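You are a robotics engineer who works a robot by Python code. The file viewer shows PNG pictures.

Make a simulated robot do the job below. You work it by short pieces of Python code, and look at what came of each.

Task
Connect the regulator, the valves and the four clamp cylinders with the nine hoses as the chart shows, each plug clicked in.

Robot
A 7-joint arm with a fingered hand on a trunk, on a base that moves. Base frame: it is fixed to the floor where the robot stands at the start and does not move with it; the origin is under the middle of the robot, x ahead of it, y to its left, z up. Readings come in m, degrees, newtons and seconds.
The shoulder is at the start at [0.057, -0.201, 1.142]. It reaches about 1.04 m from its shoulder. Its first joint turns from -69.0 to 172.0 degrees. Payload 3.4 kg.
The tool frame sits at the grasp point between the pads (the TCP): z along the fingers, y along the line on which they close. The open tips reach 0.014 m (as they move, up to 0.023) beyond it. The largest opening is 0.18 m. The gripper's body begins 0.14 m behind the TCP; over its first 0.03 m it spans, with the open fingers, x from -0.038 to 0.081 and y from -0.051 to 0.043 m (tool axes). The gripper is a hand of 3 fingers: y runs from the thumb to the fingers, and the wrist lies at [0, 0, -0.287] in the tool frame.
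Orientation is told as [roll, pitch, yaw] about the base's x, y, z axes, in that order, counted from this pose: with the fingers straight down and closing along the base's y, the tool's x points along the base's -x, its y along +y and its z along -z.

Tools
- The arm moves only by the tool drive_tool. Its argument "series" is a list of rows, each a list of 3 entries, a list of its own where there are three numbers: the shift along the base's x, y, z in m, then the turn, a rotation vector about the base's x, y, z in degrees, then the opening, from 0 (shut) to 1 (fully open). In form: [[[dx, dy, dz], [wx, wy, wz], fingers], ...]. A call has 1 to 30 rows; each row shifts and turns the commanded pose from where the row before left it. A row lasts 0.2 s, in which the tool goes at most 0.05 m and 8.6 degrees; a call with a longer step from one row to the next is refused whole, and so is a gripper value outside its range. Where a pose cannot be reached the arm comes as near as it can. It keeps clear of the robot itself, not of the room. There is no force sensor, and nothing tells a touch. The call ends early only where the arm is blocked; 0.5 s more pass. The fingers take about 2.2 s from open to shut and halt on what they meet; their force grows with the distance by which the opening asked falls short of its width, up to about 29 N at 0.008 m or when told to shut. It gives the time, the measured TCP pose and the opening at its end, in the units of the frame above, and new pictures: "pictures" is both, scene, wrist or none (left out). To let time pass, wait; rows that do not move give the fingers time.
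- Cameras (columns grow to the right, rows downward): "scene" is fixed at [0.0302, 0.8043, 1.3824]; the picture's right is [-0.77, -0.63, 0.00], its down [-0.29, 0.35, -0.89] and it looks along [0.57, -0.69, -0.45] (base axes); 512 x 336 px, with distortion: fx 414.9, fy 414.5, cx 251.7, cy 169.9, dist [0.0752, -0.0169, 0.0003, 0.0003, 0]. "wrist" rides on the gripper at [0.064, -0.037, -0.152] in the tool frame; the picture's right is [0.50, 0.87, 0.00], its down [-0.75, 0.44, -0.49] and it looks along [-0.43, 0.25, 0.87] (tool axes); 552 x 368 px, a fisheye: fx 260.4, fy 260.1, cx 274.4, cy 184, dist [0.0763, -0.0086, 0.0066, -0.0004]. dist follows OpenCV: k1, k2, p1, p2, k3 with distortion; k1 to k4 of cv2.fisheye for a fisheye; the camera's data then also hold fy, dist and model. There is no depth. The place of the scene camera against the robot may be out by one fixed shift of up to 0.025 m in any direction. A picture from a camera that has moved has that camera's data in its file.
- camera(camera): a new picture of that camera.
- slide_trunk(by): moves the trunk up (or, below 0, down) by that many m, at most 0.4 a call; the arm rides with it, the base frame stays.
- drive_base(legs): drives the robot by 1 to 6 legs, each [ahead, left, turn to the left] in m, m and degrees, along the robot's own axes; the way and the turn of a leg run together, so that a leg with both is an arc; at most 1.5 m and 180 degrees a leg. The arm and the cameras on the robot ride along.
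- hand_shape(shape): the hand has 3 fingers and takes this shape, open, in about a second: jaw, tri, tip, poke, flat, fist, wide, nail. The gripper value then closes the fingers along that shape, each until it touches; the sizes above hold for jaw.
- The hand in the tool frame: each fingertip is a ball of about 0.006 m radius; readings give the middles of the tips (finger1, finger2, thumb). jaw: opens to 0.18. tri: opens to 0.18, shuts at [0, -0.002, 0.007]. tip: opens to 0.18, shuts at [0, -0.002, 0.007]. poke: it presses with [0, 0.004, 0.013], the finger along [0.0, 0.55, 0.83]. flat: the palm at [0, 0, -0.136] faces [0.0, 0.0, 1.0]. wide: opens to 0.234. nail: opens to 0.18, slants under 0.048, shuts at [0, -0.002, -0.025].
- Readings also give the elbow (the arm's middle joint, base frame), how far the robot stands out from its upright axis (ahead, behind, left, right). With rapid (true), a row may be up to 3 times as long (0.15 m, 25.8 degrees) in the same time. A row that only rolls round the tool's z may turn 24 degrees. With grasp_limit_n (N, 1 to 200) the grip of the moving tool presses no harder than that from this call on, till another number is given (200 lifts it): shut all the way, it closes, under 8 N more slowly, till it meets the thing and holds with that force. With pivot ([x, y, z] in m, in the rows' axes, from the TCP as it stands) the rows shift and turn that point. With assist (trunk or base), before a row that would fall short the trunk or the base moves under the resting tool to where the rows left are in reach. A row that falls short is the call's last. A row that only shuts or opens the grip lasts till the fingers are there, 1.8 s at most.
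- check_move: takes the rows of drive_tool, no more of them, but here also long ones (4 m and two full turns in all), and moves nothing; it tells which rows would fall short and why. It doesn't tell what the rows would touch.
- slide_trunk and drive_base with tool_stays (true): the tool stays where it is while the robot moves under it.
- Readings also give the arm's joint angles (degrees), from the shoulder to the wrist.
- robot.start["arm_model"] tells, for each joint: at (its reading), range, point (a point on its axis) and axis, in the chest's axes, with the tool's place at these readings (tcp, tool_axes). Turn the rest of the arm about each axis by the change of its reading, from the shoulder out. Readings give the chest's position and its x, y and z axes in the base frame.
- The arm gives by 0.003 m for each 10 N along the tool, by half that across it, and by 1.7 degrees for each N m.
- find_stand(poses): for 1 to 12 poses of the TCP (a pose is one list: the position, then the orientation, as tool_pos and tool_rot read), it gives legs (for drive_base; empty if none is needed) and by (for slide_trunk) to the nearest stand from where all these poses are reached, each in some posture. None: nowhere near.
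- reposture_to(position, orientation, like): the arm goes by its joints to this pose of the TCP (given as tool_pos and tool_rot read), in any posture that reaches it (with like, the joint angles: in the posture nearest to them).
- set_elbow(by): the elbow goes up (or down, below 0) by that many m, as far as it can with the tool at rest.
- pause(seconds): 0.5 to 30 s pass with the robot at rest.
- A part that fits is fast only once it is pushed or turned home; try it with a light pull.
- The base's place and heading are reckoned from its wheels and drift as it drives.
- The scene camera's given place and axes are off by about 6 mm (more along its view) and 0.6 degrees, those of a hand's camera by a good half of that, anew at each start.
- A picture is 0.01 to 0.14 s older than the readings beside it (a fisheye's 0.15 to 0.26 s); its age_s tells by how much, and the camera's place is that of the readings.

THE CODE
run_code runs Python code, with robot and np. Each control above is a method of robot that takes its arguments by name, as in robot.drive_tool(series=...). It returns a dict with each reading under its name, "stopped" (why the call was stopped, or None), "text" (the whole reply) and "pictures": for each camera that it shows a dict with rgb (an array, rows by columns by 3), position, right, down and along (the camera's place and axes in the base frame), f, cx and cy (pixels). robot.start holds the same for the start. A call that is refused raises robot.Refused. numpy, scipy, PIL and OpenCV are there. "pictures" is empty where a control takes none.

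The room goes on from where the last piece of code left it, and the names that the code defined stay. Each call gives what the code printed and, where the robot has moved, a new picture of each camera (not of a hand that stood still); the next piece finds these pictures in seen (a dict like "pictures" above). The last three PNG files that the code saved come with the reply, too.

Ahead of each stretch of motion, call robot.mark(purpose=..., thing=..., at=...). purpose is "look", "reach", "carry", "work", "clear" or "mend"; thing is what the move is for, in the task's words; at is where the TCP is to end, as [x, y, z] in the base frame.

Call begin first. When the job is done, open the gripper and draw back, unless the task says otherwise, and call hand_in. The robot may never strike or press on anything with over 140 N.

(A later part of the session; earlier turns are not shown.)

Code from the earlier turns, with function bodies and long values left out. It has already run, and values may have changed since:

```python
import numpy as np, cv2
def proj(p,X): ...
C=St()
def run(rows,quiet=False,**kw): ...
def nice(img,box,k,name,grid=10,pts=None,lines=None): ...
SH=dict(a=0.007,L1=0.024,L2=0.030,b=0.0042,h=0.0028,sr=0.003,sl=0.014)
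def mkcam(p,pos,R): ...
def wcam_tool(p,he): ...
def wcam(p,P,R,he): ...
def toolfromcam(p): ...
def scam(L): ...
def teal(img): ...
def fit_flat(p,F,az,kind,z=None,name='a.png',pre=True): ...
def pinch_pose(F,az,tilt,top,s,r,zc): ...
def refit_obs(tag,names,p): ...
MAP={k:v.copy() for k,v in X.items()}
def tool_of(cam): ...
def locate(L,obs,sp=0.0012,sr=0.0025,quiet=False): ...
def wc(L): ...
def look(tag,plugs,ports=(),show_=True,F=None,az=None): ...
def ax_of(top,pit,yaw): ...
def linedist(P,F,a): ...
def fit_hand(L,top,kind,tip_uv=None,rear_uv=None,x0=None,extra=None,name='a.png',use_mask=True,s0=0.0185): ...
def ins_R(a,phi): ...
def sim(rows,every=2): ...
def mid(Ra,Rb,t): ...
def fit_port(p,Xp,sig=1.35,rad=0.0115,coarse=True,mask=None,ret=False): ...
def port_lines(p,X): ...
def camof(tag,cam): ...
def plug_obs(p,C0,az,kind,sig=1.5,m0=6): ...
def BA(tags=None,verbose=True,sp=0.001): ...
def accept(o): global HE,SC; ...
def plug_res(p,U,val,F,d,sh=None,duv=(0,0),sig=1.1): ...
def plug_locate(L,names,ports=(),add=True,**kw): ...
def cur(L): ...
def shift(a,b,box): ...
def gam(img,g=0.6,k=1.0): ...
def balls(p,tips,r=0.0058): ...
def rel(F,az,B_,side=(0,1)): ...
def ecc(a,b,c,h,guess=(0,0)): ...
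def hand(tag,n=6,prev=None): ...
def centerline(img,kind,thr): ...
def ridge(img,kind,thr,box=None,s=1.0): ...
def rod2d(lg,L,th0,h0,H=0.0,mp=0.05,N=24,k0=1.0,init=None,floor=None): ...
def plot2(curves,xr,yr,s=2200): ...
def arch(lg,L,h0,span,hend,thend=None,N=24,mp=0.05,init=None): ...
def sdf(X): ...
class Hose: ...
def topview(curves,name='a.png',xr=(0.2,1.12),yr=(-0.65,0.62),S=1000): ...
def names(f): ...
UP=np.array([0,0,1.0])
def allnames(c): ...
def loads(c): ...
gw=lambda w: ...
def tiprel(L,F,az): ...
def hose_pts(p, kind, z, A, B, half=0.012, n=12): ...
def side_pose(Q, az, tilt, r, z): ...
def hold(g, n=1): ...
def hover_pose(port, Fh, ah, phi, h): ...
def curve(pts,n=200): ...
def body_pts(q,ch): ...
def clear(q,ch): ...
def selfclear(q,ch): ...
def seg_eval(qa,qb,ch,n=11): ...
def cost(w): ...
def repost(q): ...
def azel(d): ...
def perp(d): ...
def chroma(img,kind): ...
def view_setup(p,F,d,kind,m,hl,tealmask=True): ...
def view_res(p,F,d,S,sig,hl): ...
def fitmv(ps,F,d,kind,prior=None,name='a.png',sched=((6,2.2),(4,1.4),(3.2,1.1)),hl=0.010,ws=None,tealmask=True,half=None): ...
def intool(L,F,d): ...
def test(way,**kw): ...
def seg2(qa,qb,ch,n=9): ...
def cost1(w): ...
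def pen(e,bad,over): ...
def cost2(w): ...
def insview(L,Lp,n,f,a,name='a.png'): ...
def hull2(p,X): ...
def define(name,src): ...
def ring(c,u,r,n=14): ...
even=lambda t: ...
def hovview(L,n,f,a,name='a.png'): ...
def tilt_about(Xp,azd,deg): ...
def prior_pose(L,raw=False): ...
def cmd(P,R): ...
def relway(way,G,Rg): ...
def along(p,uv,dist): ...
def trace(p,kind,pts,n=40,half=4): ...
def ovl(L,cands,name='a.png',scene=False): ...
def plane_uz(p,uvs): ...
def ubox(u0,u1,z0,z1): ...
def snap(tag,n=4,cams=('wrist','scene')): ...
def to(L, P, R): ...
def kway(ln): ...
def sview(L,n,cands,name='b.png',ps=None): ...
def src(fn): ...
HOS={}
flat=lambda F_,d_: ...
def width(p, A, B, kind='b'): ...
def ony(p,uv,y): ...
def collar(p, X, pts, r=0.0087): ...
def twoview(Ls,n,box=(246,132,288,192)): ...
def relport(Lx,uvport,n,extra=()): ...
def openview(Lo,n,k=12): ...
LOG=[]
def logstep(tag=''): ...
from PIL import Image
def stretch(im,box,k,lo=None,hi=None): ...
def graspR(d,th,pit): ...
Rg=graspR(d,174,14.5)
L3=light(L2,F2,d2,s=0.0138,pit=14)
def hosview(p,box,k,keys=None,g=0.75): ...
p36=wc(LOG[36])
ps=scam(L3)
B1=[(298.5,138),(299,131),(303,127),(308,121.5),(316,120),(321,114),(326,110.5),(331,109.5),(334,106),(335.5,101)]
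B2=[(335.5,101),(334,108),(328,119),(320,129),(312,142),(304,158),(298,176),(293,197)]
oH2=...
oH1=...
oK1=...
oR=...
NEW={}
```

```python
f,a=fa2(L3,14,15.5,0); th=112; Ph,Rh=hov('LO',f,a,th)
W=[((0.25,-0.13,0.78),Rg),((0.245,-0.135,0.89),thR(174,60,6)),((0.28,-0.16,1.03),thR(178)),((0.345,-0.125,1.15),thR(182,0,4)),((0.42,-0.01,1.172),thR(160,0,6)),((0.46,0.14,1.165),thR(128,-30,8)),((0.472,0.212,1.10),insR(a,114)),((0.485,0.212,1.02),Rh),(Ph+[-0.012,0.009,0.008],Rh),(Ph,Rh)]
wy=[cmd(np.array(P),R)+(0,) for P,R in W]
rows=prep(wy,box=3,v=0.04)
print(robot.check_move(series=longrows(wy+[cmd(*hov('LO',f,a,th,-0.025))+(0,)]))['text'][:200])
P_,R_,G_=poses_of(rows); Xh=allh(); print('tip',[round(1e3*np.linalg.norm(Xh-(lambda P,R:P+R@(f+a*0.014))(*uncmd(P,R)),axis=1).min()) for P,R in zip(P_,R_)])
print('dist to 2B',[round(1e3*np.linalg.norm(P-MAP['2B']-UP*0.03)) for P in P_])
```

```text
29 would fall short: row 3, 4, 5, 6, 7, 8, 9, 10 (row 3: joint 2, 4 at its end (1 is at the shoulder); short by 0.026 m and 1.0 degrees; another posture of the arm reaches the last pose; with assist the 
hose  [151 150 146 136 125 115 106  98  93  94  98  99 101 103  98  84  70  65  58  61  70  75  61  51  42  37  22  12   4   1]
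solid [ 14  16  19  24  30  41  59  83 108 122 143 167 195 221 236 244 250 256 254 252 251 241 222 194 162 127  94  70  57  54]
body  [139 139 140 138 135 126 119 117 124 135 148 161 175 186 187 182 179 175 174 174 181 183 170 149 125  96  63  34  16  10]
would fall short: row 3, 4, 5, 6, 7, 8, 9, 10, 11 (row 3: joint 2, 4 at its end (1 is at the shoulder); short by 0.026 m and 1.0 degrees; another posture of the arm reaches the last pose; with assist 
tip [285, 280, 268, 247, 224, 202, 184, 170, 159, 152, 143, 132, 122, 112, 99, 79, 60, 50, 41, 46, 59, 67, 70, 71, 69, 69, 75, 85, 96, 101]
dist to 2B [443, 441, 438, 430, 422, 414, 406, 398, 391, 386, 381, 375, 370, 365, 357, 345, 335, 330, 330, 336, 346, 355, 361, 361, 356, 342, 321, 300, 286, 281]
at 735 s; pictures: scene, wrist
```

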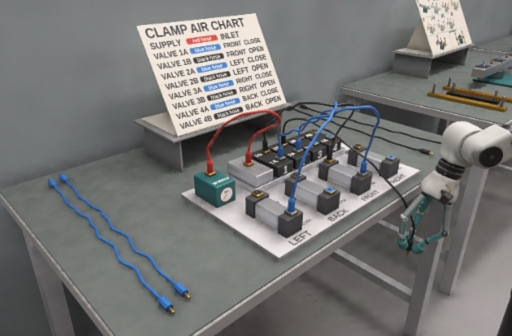

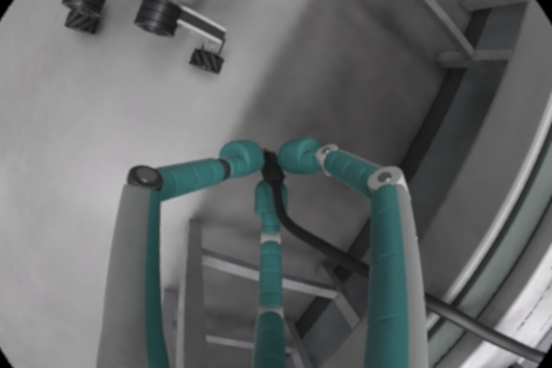

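```python
def tryW(W,extra=()):
    wy=[cmd(np.array(P),R)+(0,) for P,R in list(W)+list(extra)]; return robot.check_move(series=longrows(wy))['text'][:230].replace('\n',' ')
for p3,p4 in (((0.30,-0.19,1.0),(0.36,-0.14,1.14)),((0.315,-0.19,0.99),(0.38,-0.14,1.14)),((0.33,-0.17,0.99),(0.39,-0.13,1.15))):
    W=[((0.25,-0.13,0.78),Rg),((0.255,-0.15,0.89),thR(174,60,6)),(p3,thR(178)),(p4,thR(180)),((0.425,-0.01,1.172),thR(160)),((0.46,0.14,1.165),thR(128,-30,8)),((0.472,0.212,1.10),insR(a,114)),((0.485,0.212,1.02),Rh),(Ph+[-0.012,0.009,0.008],Rh),(Ph,Rh)]
    print(p3,tryW(W,[hov('LO',f,a,th,-0.025)]))
print([ (j['range']) for j in robot.start['arm_model']['joints']] if 'joints' in robot.start['arm_model'] else robot.start['arm_model'])
```

```text
(0.3, -0.19, 1.0) every row is in reach fingertips at the last pose, as now bent (base frame): [[0.538, 0.173, 0.911], [0.519, 0.165, 0.911], [0.523, 0.185, 0.906]]
(0.315, -0.19, 0.99) every row is in reach fingertips at the last pose, as now bent (base frame): [[0.538, 0.173, 0.911], [0.519, 0.165, 0.911], [0.523, 0.185, 0.906]]
(0.33, -0.17, 0.99) every row is in reach fingertips at the last pose, as now bent (base frame): [[0.538, 0.172, 0.911], [0.519, 0.165, 0.911], [0.523, 0.185, 0.906]]
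{'at': [123.6, -17.12, -56.43, 84.58, 115.26, -115.13, 24.95], 'range': [[-66.0, 170.0], [-23.0, 147.0], [-147.0, 147.0], [2.0, 144.0], [-164.0, 164.0], [-115.0, 115.0], [-172.0, 172.0]], 'point': [[0.0163, -0.1257, 0.0003], [0.0163, -0.2006, 0.0003], [0.108, -0.1666, 0.0616], [0.3055, -0.0617, 0.2151], [0.2832, 0.0386, 0.2734], [0.238, 0.2649, 0.3709], [0.245, 0.2648, 0.3163]], 'axis': [[0.0, -1.0, 0.0003], [0.556, -0.0003, -0.8312], [0.7943, 0.2946, 0.5313], [-0.328, -0.5281, 0.7832], [-0.434, 0.8207, 0.3716], [0.8988, 0.4225, 0.1166], [0.1288, -0.0003, -0.9917]], 'slides': [False, False, False, False, False, False, False], 'tcp': [0.2749, 0.2648, 0.086], 'tool_axes': [[-0.9917, -0.0007, -0.1288], [-0.0007, 1.0, -0.0004], [0.1288, -0.0003, -0.9917]]}
at 735 s; pictures: scene, wrist
```

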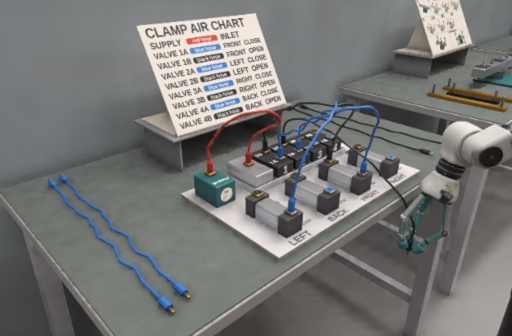

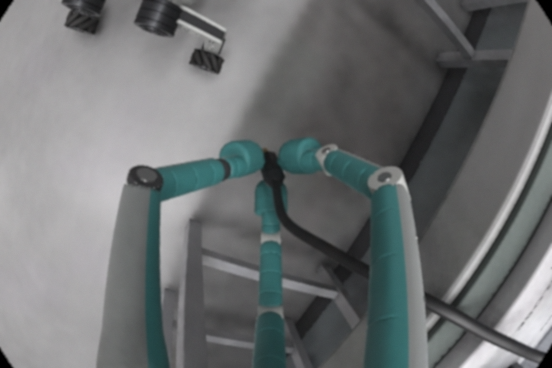

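```python
W=[((0.25,-0.13,0.78),Rg),((0.255,-0.148,0.89),thR(174,60,6)),((0.315,-0.183,0.99),thR(178)),((0.378,-0.135,1.14),thR(178)),((0.425,-0.01,1.172),thR(158)),((0.46,0.14,1.165),thR(128,-30,8)),((0.472,0.212,1.10),insR(a,114)),((0.485,0.212,1.02),Rh),(Ph+[-0.012,0.009,0.008],Rh),(Ph,Rh)]
robot.mark(purpose='reach',thing='second plug of the black hose',at=C.cp.round(3).tolist())
run(hold(0,3),grasp_limit_n=13); print(spiral()); L4=snap('firm',n=2,cams=('wrist',))
az=np.abs((np.degrees(np.arctan2(C.tips[:,1],C.tips[:,0]))-[30,150,-90]+180)%360-180).max()
if az<10:
    print(carry([W],'black hose to LEFT OPEN',box=3,v=0.042,w=8.4))
L5=snap('hovLO',n=3)
Image.fromarray(np.hstack([nice(gam(wc(x)['rgb'],0.55,1.25),(246,124,292,200),9,None,10) for x in (L3,L4,L5)])).save('a.png')
Image.fromarray(nice(gam(scam(L5)['rgb'],0.8,1.1),(180,40,412,230),6,None,20)).save('s.png')
```

```text
t 736.1 stopped None pos [0.2637, -0.1253, 0.7214] rot [8.3, 15.1, -96.0] w 0.0138 | err mm [-1.8  1.   0.1] deg [-0.27  0.07 -0.23]
   q [-19.8, 61.6, -35.0, 115.0, 37.4, -43.7, 49.9] elbow [-0.0532, -0.3423, 1.2024] tip r [11.4 10.1  9.9] z [7.7 6.  5.5]
tips r [11.4 10.1  9.9] az off [-1.  2. -2.]
t 742.6 stopped None pos [0.5275, 0.1766, 0.9675] rot [15.4, 0.0, -157.9] w 0.0128 | err mm [-0.7  1.4 -2.7] deg [0.09 0.04 0.01]
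   q [79.5, 15.7, -101.7, 97.6, 70.3, -90.9, 152.8] elbow [0.3643, -0.0856, 1.3217] tip r [11.3 10.4  8.8] z [5.7 5.8 5.5]
28 tips r [11.3 10.4  8.8] az off [ 8.  9. -2.]
True
at 744 s; pictures: scene, wrist, a.png, s.png
```

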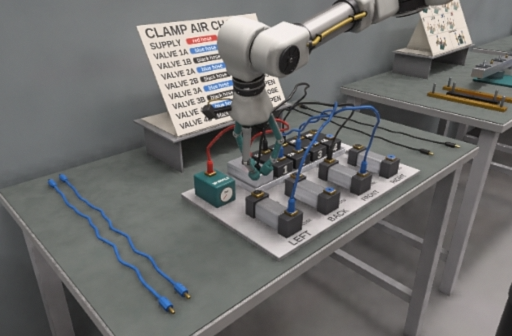

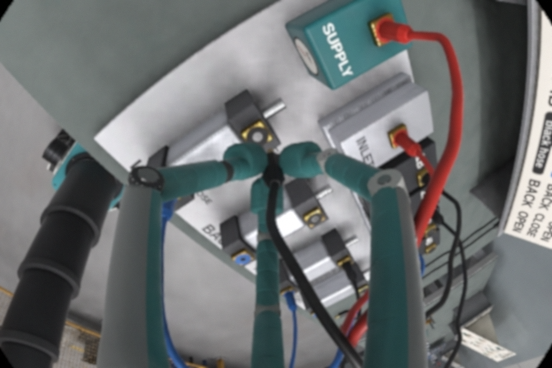

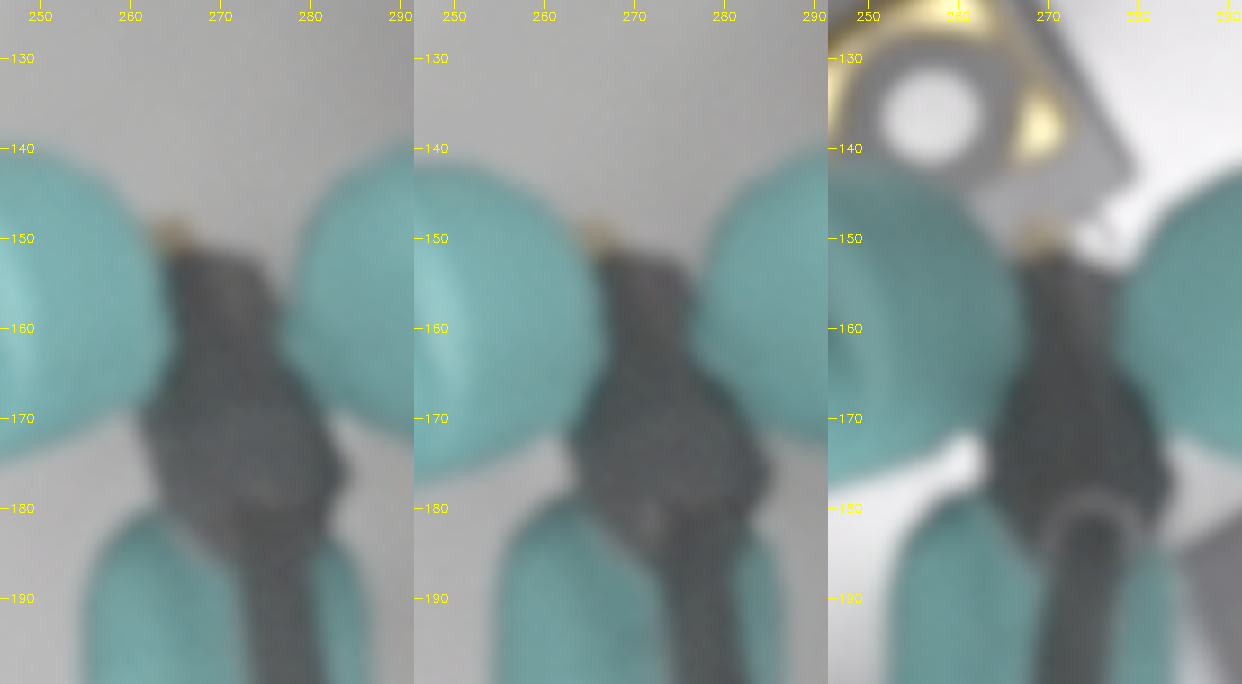

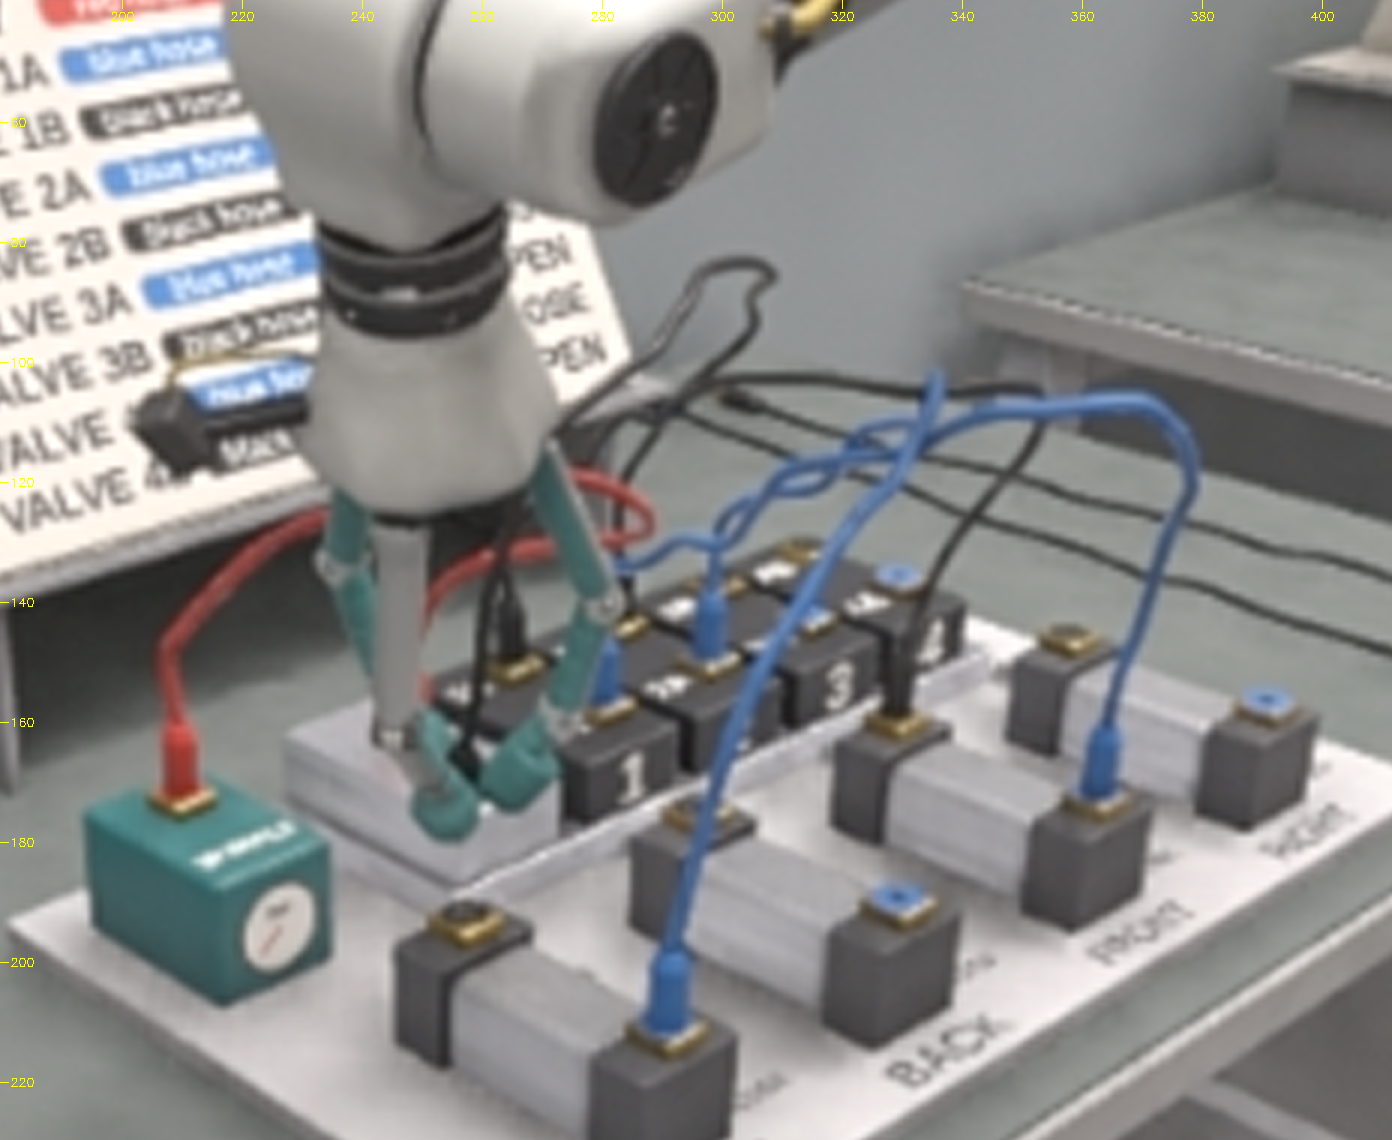

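```python
L=still('hovLO',n=6); aloc(L); X=port_seen(L,'LO'); print(X,((X-MAP['LO'])*1e3).round(1))
ovl2(L,[fa2(L,12.5,8,0),fa2(L,14,8,0)],k=12,g=0.55,gain=1.2,box=(250,126,290,196))
sview(L,'LO',[fa2(L,12.5,8,0),fa2(L,14,8,0)])
```

```text
still moving
located [0.5297 0.1814 0.9683] vs prior [ 0.7 -0.8  0.4] {'BC': 0.2, 'BO': 0.0}
[0.52986642 0.17843174 0.90854355] [0.2 0.2 0. ]
at 750 s; pictures: a.png, b.png
```

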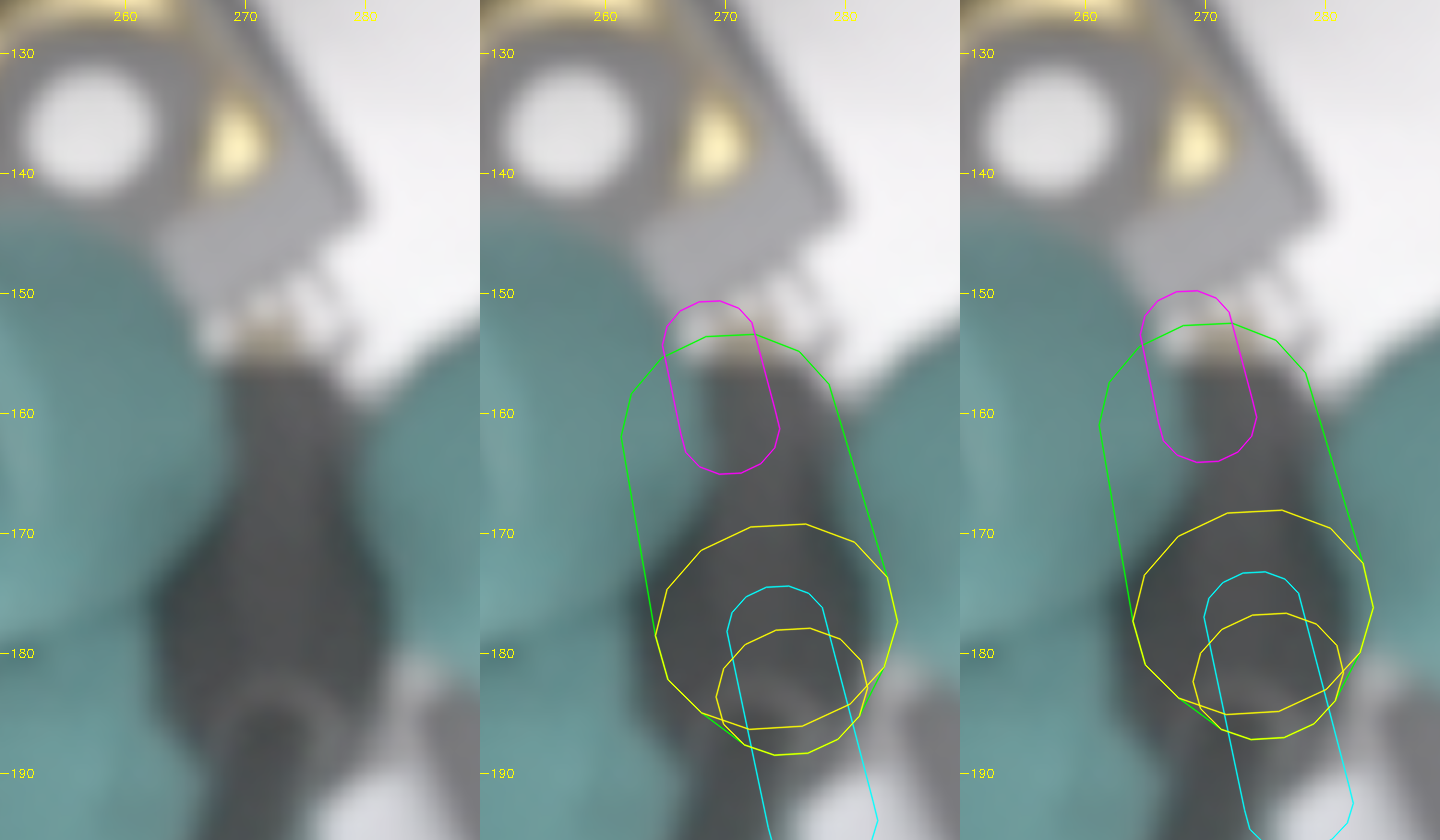

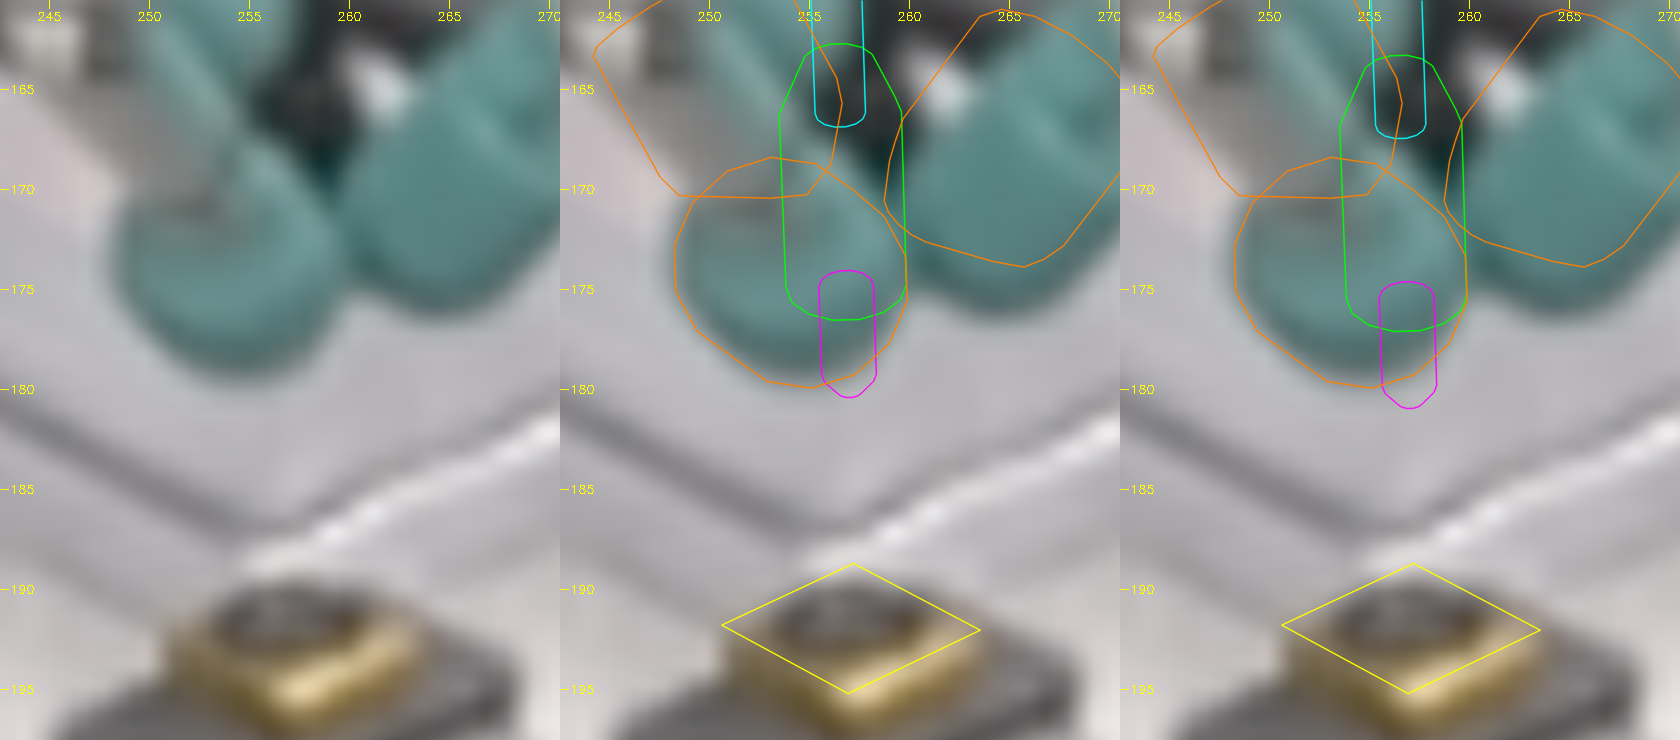

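```python
run(hold(0,2),grasp_limit_n=7); print(spiral())
La=snap('e1',n=1); run(hold(0,2)); print(spiral()); Lb=snap('e2',n=2)
Image.fromarray(np.hstack([nice(gam(wc(x)['rgb'],0.55,1.25),(240,120,300,205),8,None,10) for x in (L,La,Lb)])).save('a.png')
```

```text
t 753.1 stopped None pos [0.5263, 0.1767, 0.9662] rot [15.4, 0.0, -157.9] w 0.0101 | err mm [-1.9  1.5 -4. ] deg [0.09 0.04 0.01]
   q [79.5, 15.8, -101.7, 97.7, 70.3, -91.0, 152.9] elbow [0.3643, -0.0856, 1.3217] tip r [13.2 12.4  8.8] z [6.3 6.1 5.5]
tips r [13.2 12.4  8.8] az off [41. 44. -2.]
t 754.1 stopped None pos [0.5263, 0.1767, 0.9663] rot [15.4, 0.0, -157.9] w 0.0101 | err mm [-1.9  1.5 -3.9] deg [0.09 0.04 0.01]
   q [79.5, 15.8, -101.7, 97.7, 70.3, -91.0, 152.9] elbow [0.3643, -0.0856, 1.3217] tip r [13.4 13.2  7.9] z [6.2 6.2 6.2]
tips r [13.4 13.2  7.9] az off [57. 50.  1.]
at 754 s; pictures: scene, wrist, a.png
```

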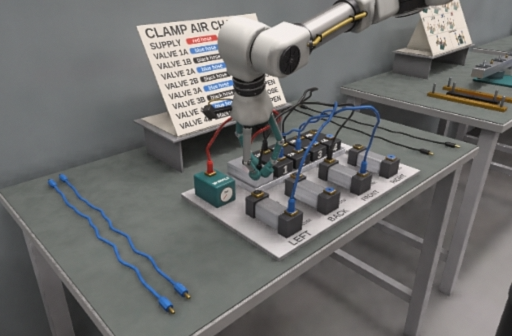

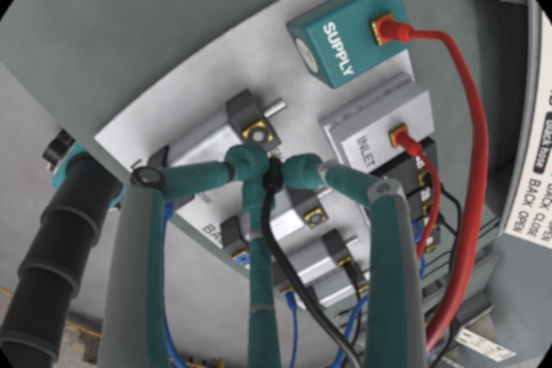

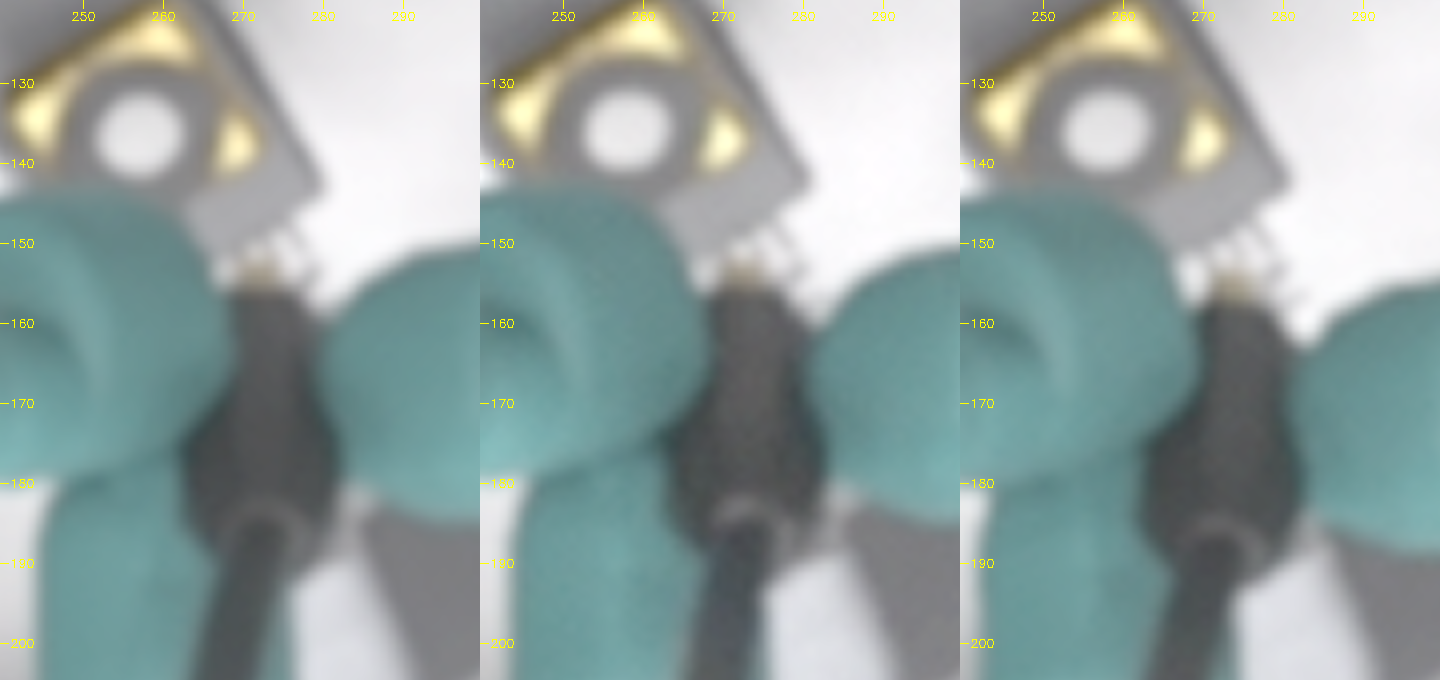

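```python
run(hold(0,1),grasp_limit_n=4); print(spiral())
Lc=snap('e3',n=2)
run(hold(0,1)); print(spiral())
Ld=snap('e4',n=2,cams=('wrist',))
Image.fromarray(np.hstack([nice(gam(wc(x)['rgb'],0.55,1.25),(240,120,300,205),8,None,10) for x in (Lb,Lc,Ld)])).save('a.png')
```

```text
t 754.9 stopped None pos [0.5263, 0.1767, 0.9663] rot [15.4, 0.0, -157.9] w 0.0114 | err mm [-1.9  1.5 -3.9] deg [0.09 0.04 0.01]
   q [79.5, 15.8, -101.7, 97.7, 70.3, -91.0, 152.9] elbow [0.3643, -0.0856, 1.3217] tip r [12.1 13.2  9.6] z [5.9 6.2 5.8]
tips r [12.1 13.2  9.6] az off [47. 50.  2.]
t 756.0 stopped None pos [0.5263, 0.1767, 0.9663] rot [15.4, 0.0, -157.9] w 0.0094 | err mm [-1.9  1.5 -3.9] deg [0.09 0.04 0.01]
   q [79.5, 15.8, -101.7, 97.7, 70.3, -91.0, 152.9] elbow [0.3643, -0.0856, 1.3217] tip r [13.  12.5  9. ] z [6.  5.6 7. ]
tips r [13.  12.5  9. ] az off [42. 45.  1.]
at 756 s; pictures: scene, wrist, a.png
```

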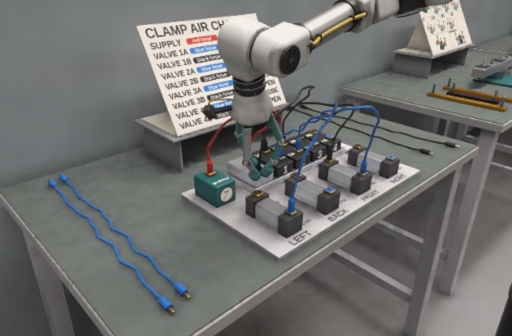

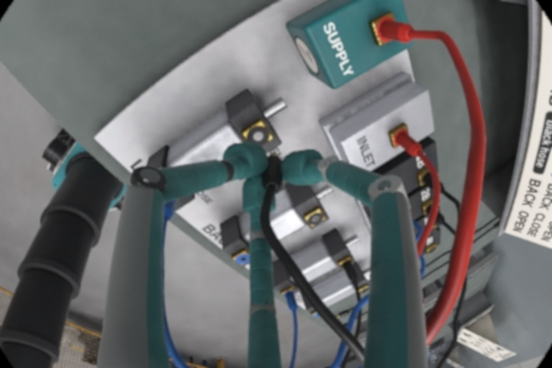

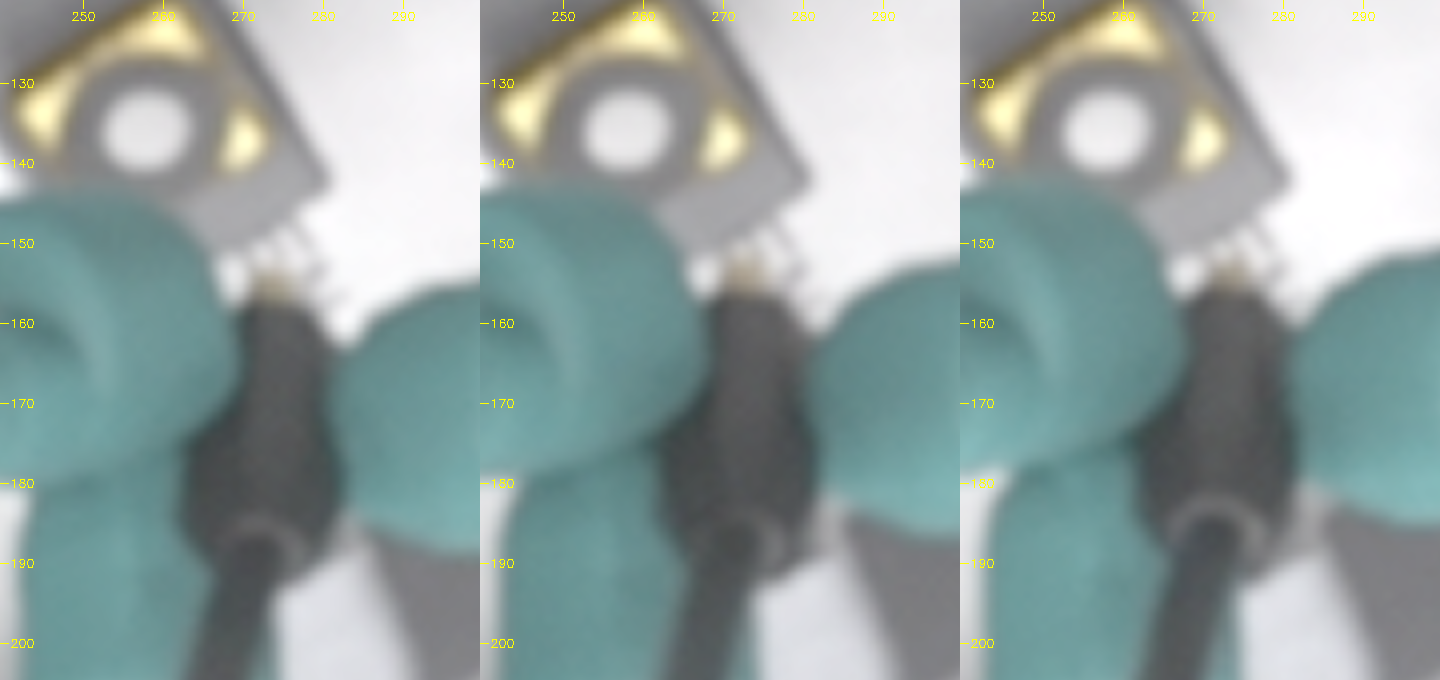

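```python
Ls=[]
run(hold(0,1),grasp_limit_n=3); print(spiral())
for i in range(4):
    r=robot.pause(seconds=1.0); T=np.array(r['fingertips']); print(spiral(T)); C.tips=T
    Ls.append(snap('e5',n=1,cams=('wrist',)))
    az=((np.degrees(np.arctan2(T[:,1],T[:,0]))-[30,150,-90]+180)%360-180)
    if np.abs(az).max()<8 or np.hypot(T[:,0],T[:,1]).mean()<10: break
Image.fromarray(np.hstack([nice(gam(wc(x)['rgb'],0.55,1.25),(245,120,295,205),8,None,10) for x in Ls])).save('a.png')
```

```text
t 756.8 stopped None pos [0.5263, 0.1767, 0.9663] rot [15.4, 0.0, -157.9] w 0.0103 | err mm [-1.9  1.5 -3.9] deg [0.09 0.04 0.01]
   q [79.5, 15.8, -101.7, 97.7, 70.3, -91.0, 152.9] elbow [0.3643, -0.0856, 1.3217] tip r [13.5 12.5  9.2] z [6.9 6.  5.2]
tips r [13.5 12.5  9.2] az off [31. 40. -2.]
tips r [13.2 12.5 10.1] az off [25. 40.  2.]
at 758 s; pictures: scene, wrist, a.png
```

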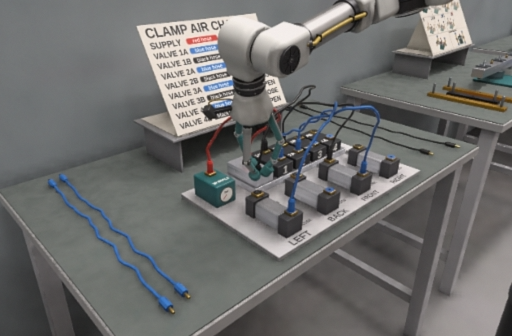

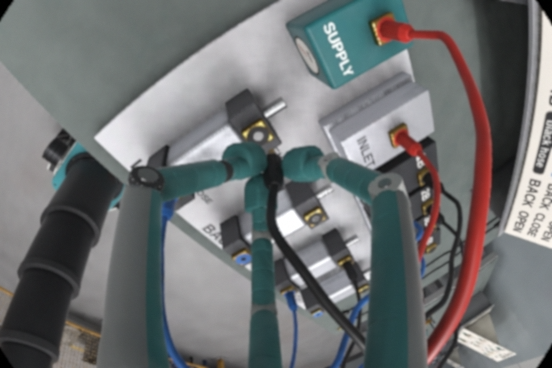

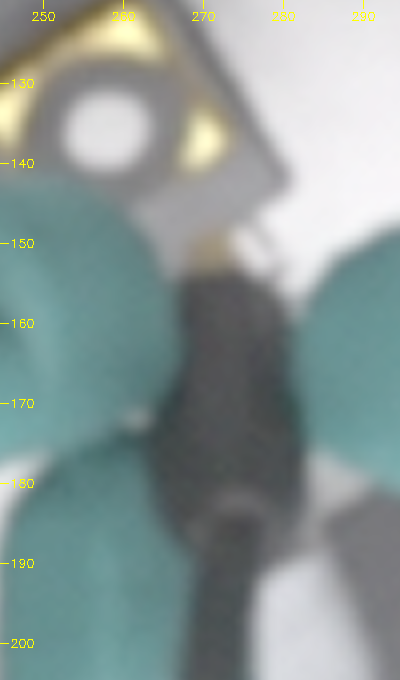

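```python
def gaps(T):
    c=circ(np.c_[T[:,:2],np.zeros(3)])[:2]; a=np.degrees(np.arctan2(T[:,1]-c[1],T[:,0]-c[0])); return 'c %s rad %.1f gaps12,2t,t1 %s'%((np.array(c)*1e3).round(1),1e3*np.hypot(*(T[0,:2]-c)),((np.roll(a,-1)-a)%360).round(0))
Ls=[]
for i in range(4):
    r=robot.pause(seconds=1.0); T=np.array(r['fingertips']); print(spiral(T),gaps(T)); C.tips=T
    Ls.append(snap('e5',n=1,cams=('wrist',)))
    az=((np.degrees(np.arctan2(T[:,1],T[:,0]))-[30,150,-90]+180)%360-180)
    if np.abs(az).max()<8 or np.hypot(T[:,0],T[:,1]).mean()<0.010: break
Image.fromarray(np.hstack([nice(gam(wc(x)['rgb'],0.55,1.25),(245,120,295,205),8,None,10) for x in Ls])).save('a.png')
```

```text
tips r [13.2 12.5 10.1] az off [25. 40.  2.] c [-0.8  2. ] rad 12.2 gaps12,2t,t1 [153.  76. 131.]
tips r [13.2 12.5 10.1] az off [25. 40.  2.] c [-0.8  2. ] rad 12.2 gaps12,2t,t1 [153.  76. 131.]
tips r [13.2 12.5 10.1] az off [25. 40.  2.] c [-0.8  2. ] rad 12.2 gaps12,2t,t1 [153.  76. 131.]
tips r [13.2 12.5 10.1] az off [25. 40.  2.] c [-0.8  2. ] rad 12.2 gaps12,2t,t1 [153.  76. 131.]
at 762 s; pictures: scene, wrist, a.png
```

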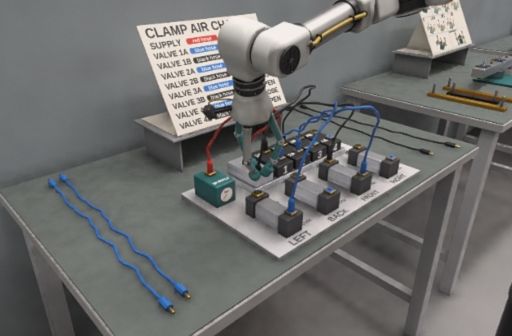

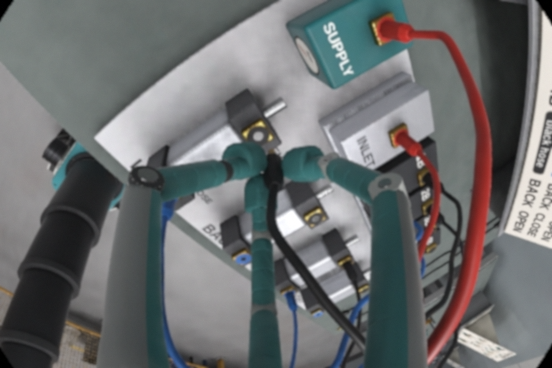

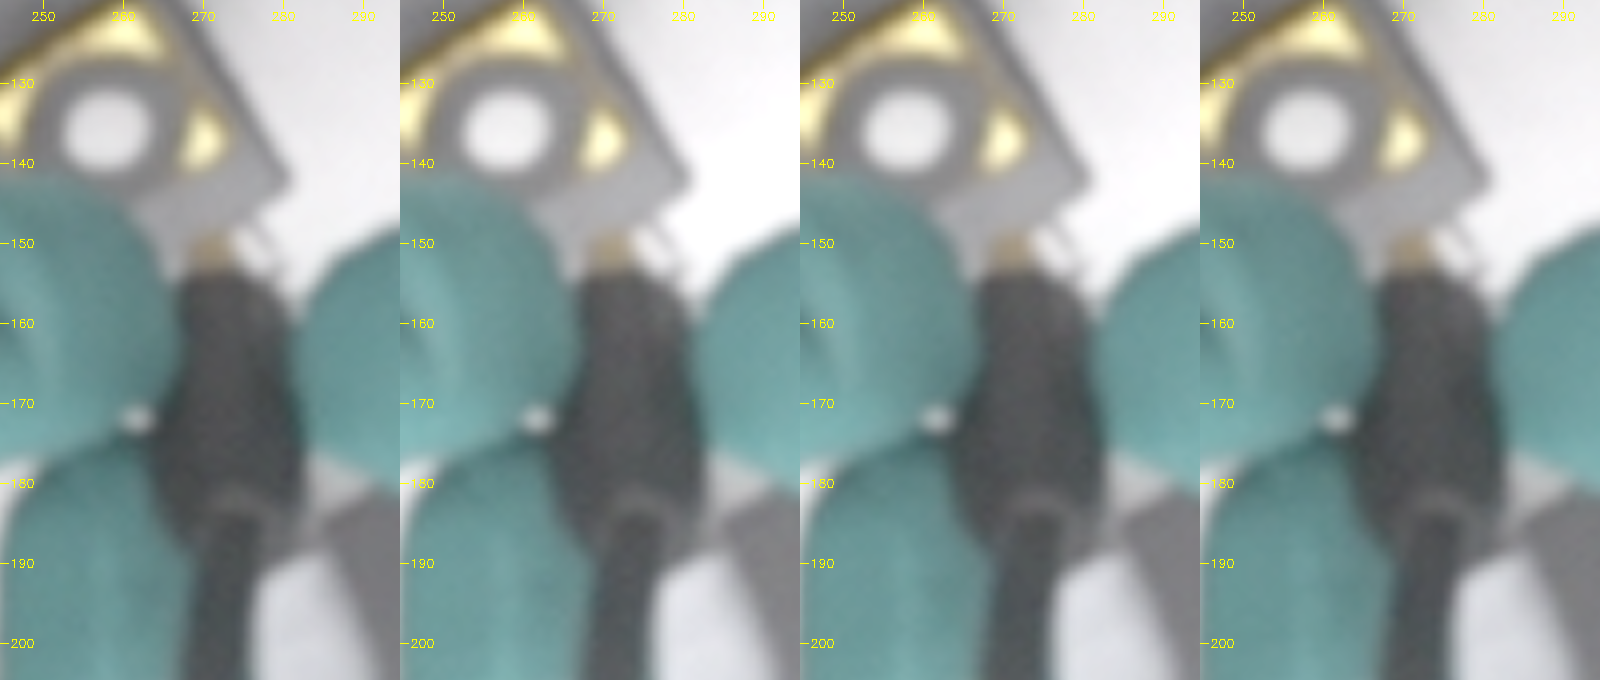

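```python
L=still('hovLO',n=8); aloc(L); X=port_seen(L,'LO'); print(X,((X-MAP['LO'])*1e3).round(1),spiral(L['tips']))
f,a=edgefit(L,edges=[(263.2,175),(264.3,182),(267,187),(282.7,176),(283,183),(278,191),(269,153.7),(274,153.5),(278.5,155.7)],end=(274.7,186.5),tip=(271,148.3),x0=(11,5,0),sy=15.)
ovl2(L,[(f,a)],k=12,g=0.55,gain=1.2,box=(250,126,290,200))
sview(L,'LO',[(f,a)])
Pt,Rt=cur(L); print('tip rel port',((Pt+Rt@(f+a*SH['sl'])-X)*1e3).round(1),azel(Rt@a))
```

```text
located [0.5288 0.1816 0.9677] vs prior [ 0.9 -0.9  0.8] {'BO': 0.2}
[0.52998946 0.17877319 0.90854355] [0.3 0.5 0. ] tips r [13.2 12.5 10.1] az off [25. 40.  2.]
s 12.5 pitch 8.3 yaw 7.7 off [0.3 0.3] f [ 1.2  0.5 18.6] res [ 0.5  0.5  0.5  0.2  0.5  0.4 -0.2  0.1 -0.8  0.1  0.7  0.  -0.4 -0.4 -0.6  0.7 -0.4  0.3]
tip rel port [ 4.4 -2.8 27.6] (np.float64(-20.757953167580315), np.float64(-79.43109514682514))
at 762 s; pictures: a.png, b.png
```

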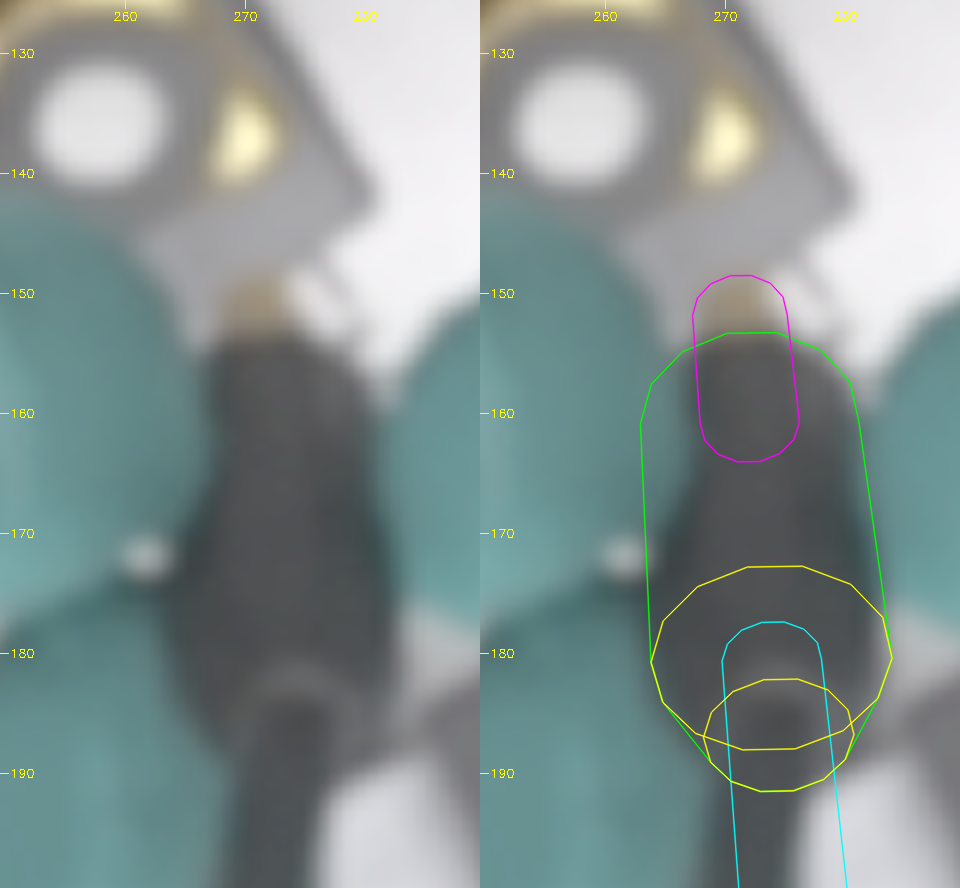

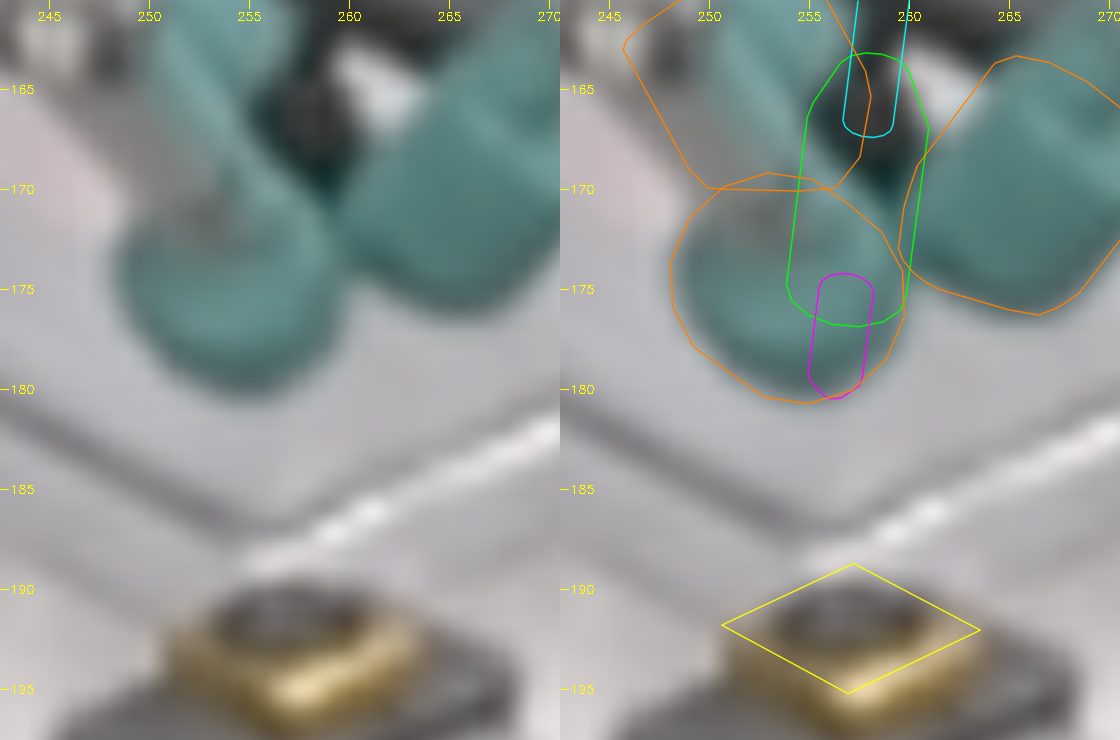

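```python
define('above','''
def above(L,n,f,a,X,what,h=0.006):
    global INS
    INS=dict(L=L,n=n,f=f,a=a,X=X,what=what); P3,R3=ins_cmd(L,f,a,X,h); assert np.linalg.norm(P3-C.cp)<0.06
    robot.mark(purpose='work',thing=what,at=(P3-UP*(0.014+h)).round(3).tolist())
    w=[(P3+UP*0.009,R3,0),(P3,R3,0)] if C.cp[2]>P3[2]+0.011 else [(P3,R3,0)]
    run(plan(w,v=0.007,w=3)+hold(0,1)); INS['e0']=C.p-C.cp; print(spiral())
    L1=snap('in3',n=4); aloc(L1,skip=(n,)); Pt,Rt=cur(L1); e=Pt+Rt@(f+a*SH['sl'])-X; print('above: tip rel port',(e*1e3).round(1),'lean %.1f'%(90+azel(Rt@a)[1])); INS['L']=L1
    p=wc(L1); im=gam(p['rgb'],0.55,1.25); box=(244,124,292,198); F,d=Pt+Rt@f,Rt@a; cl=lambda U:np.vstack([U,U[:1]])
    ex=[(cl(proj(p,ring(F-d*l,d,r,24))),(255,255,0)) for l,r in ((SH['L2'],SH['b']),)]+[(cl(proj(p,ring(X,UP,r,32))),(255,0,0)) for r in (0.009,0.004)]
    Image.fromarray(np.hstack([nice(im,box,12,None,10),nice(im,box,12,None,10,lines=outl(p,F,d)+ex)])).save('a.png'); sview(L1,n,[(f,a)]); return L1
''')
define('land','''
def land(f=None,a=None,dxy=(0,0),dep=0.0075):
    if f is not None: INS['f'],INS['a']=f,a
    n,f,a,X,L1=[INS[k] for k in ('n','f','a','X','L')]; Pt,Rt=cur(L1); e=Pt+Rt@(f+a*SH['sl'])-X-np.r_[dxy,0]*1e-3
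    assert np.linalg.norm(e[:2])<0.005 and 0.001<e[2]<0.012
    P8=C.cp-e-UP*dep; m=C.cp-np.r_[e[:2],min(0.003,e[2]*0.5)]; k=int(np.ceil((m-P8)[2]/0.0025))
    run([[(m-C.cp).tolist(),[0,0,0],0]]+[[((P8-m)/k).tolist(),[0,0,0],0]]*k+hold(0,1)); print(spiral(),'| err change',((C.p-C.cp-INS['e0'])*1e3).round(1))
    L2=snap('in8',n=3); aloc(L2,skip=(n,)); INS['L8']=L2
    Pt,Rt=cur(L2); print('tip rel port',((Pt+Rt@(f+a*SH['sl'])-X)*1e3).round(1))
    insview(L2,L1,n,f,a); ovl2(L2,[(f,a)],name='b.png',g=0.5,gain=1.4); return L2
''')
L1=above(L,'LO',f,a,X,'black hose plug into LEFT OPEN')
```

```text
t 763.4 stopped None pos [0.5285, 0.1766, 0.9465] rot [8.3, -7.8, -157.4] w 0.0113 | err mm [-0.9  0.7 -2.9] deg [-0.06  0.05  0.03]
   q [77.3, 14.6, -98.1, 88.0, 78.7, -89.9, 142.1] elbow [0.3609, -0.0782, 1.3106] tip r [13.2 12.5 10.1] z [6.9 6.  5.6]
tips r [13.2 12.5 10.1] az off [25. 40.  2.]
located [0.5291 0.1826 0.9491] vs prior [-0.4 -0.3  0.6] {'BO': 0.1}
above: tip rel port [-1.   0.3  8.2] lean 0.2
at 763 s; pictures: scene, wrist, a.png, b.png
```

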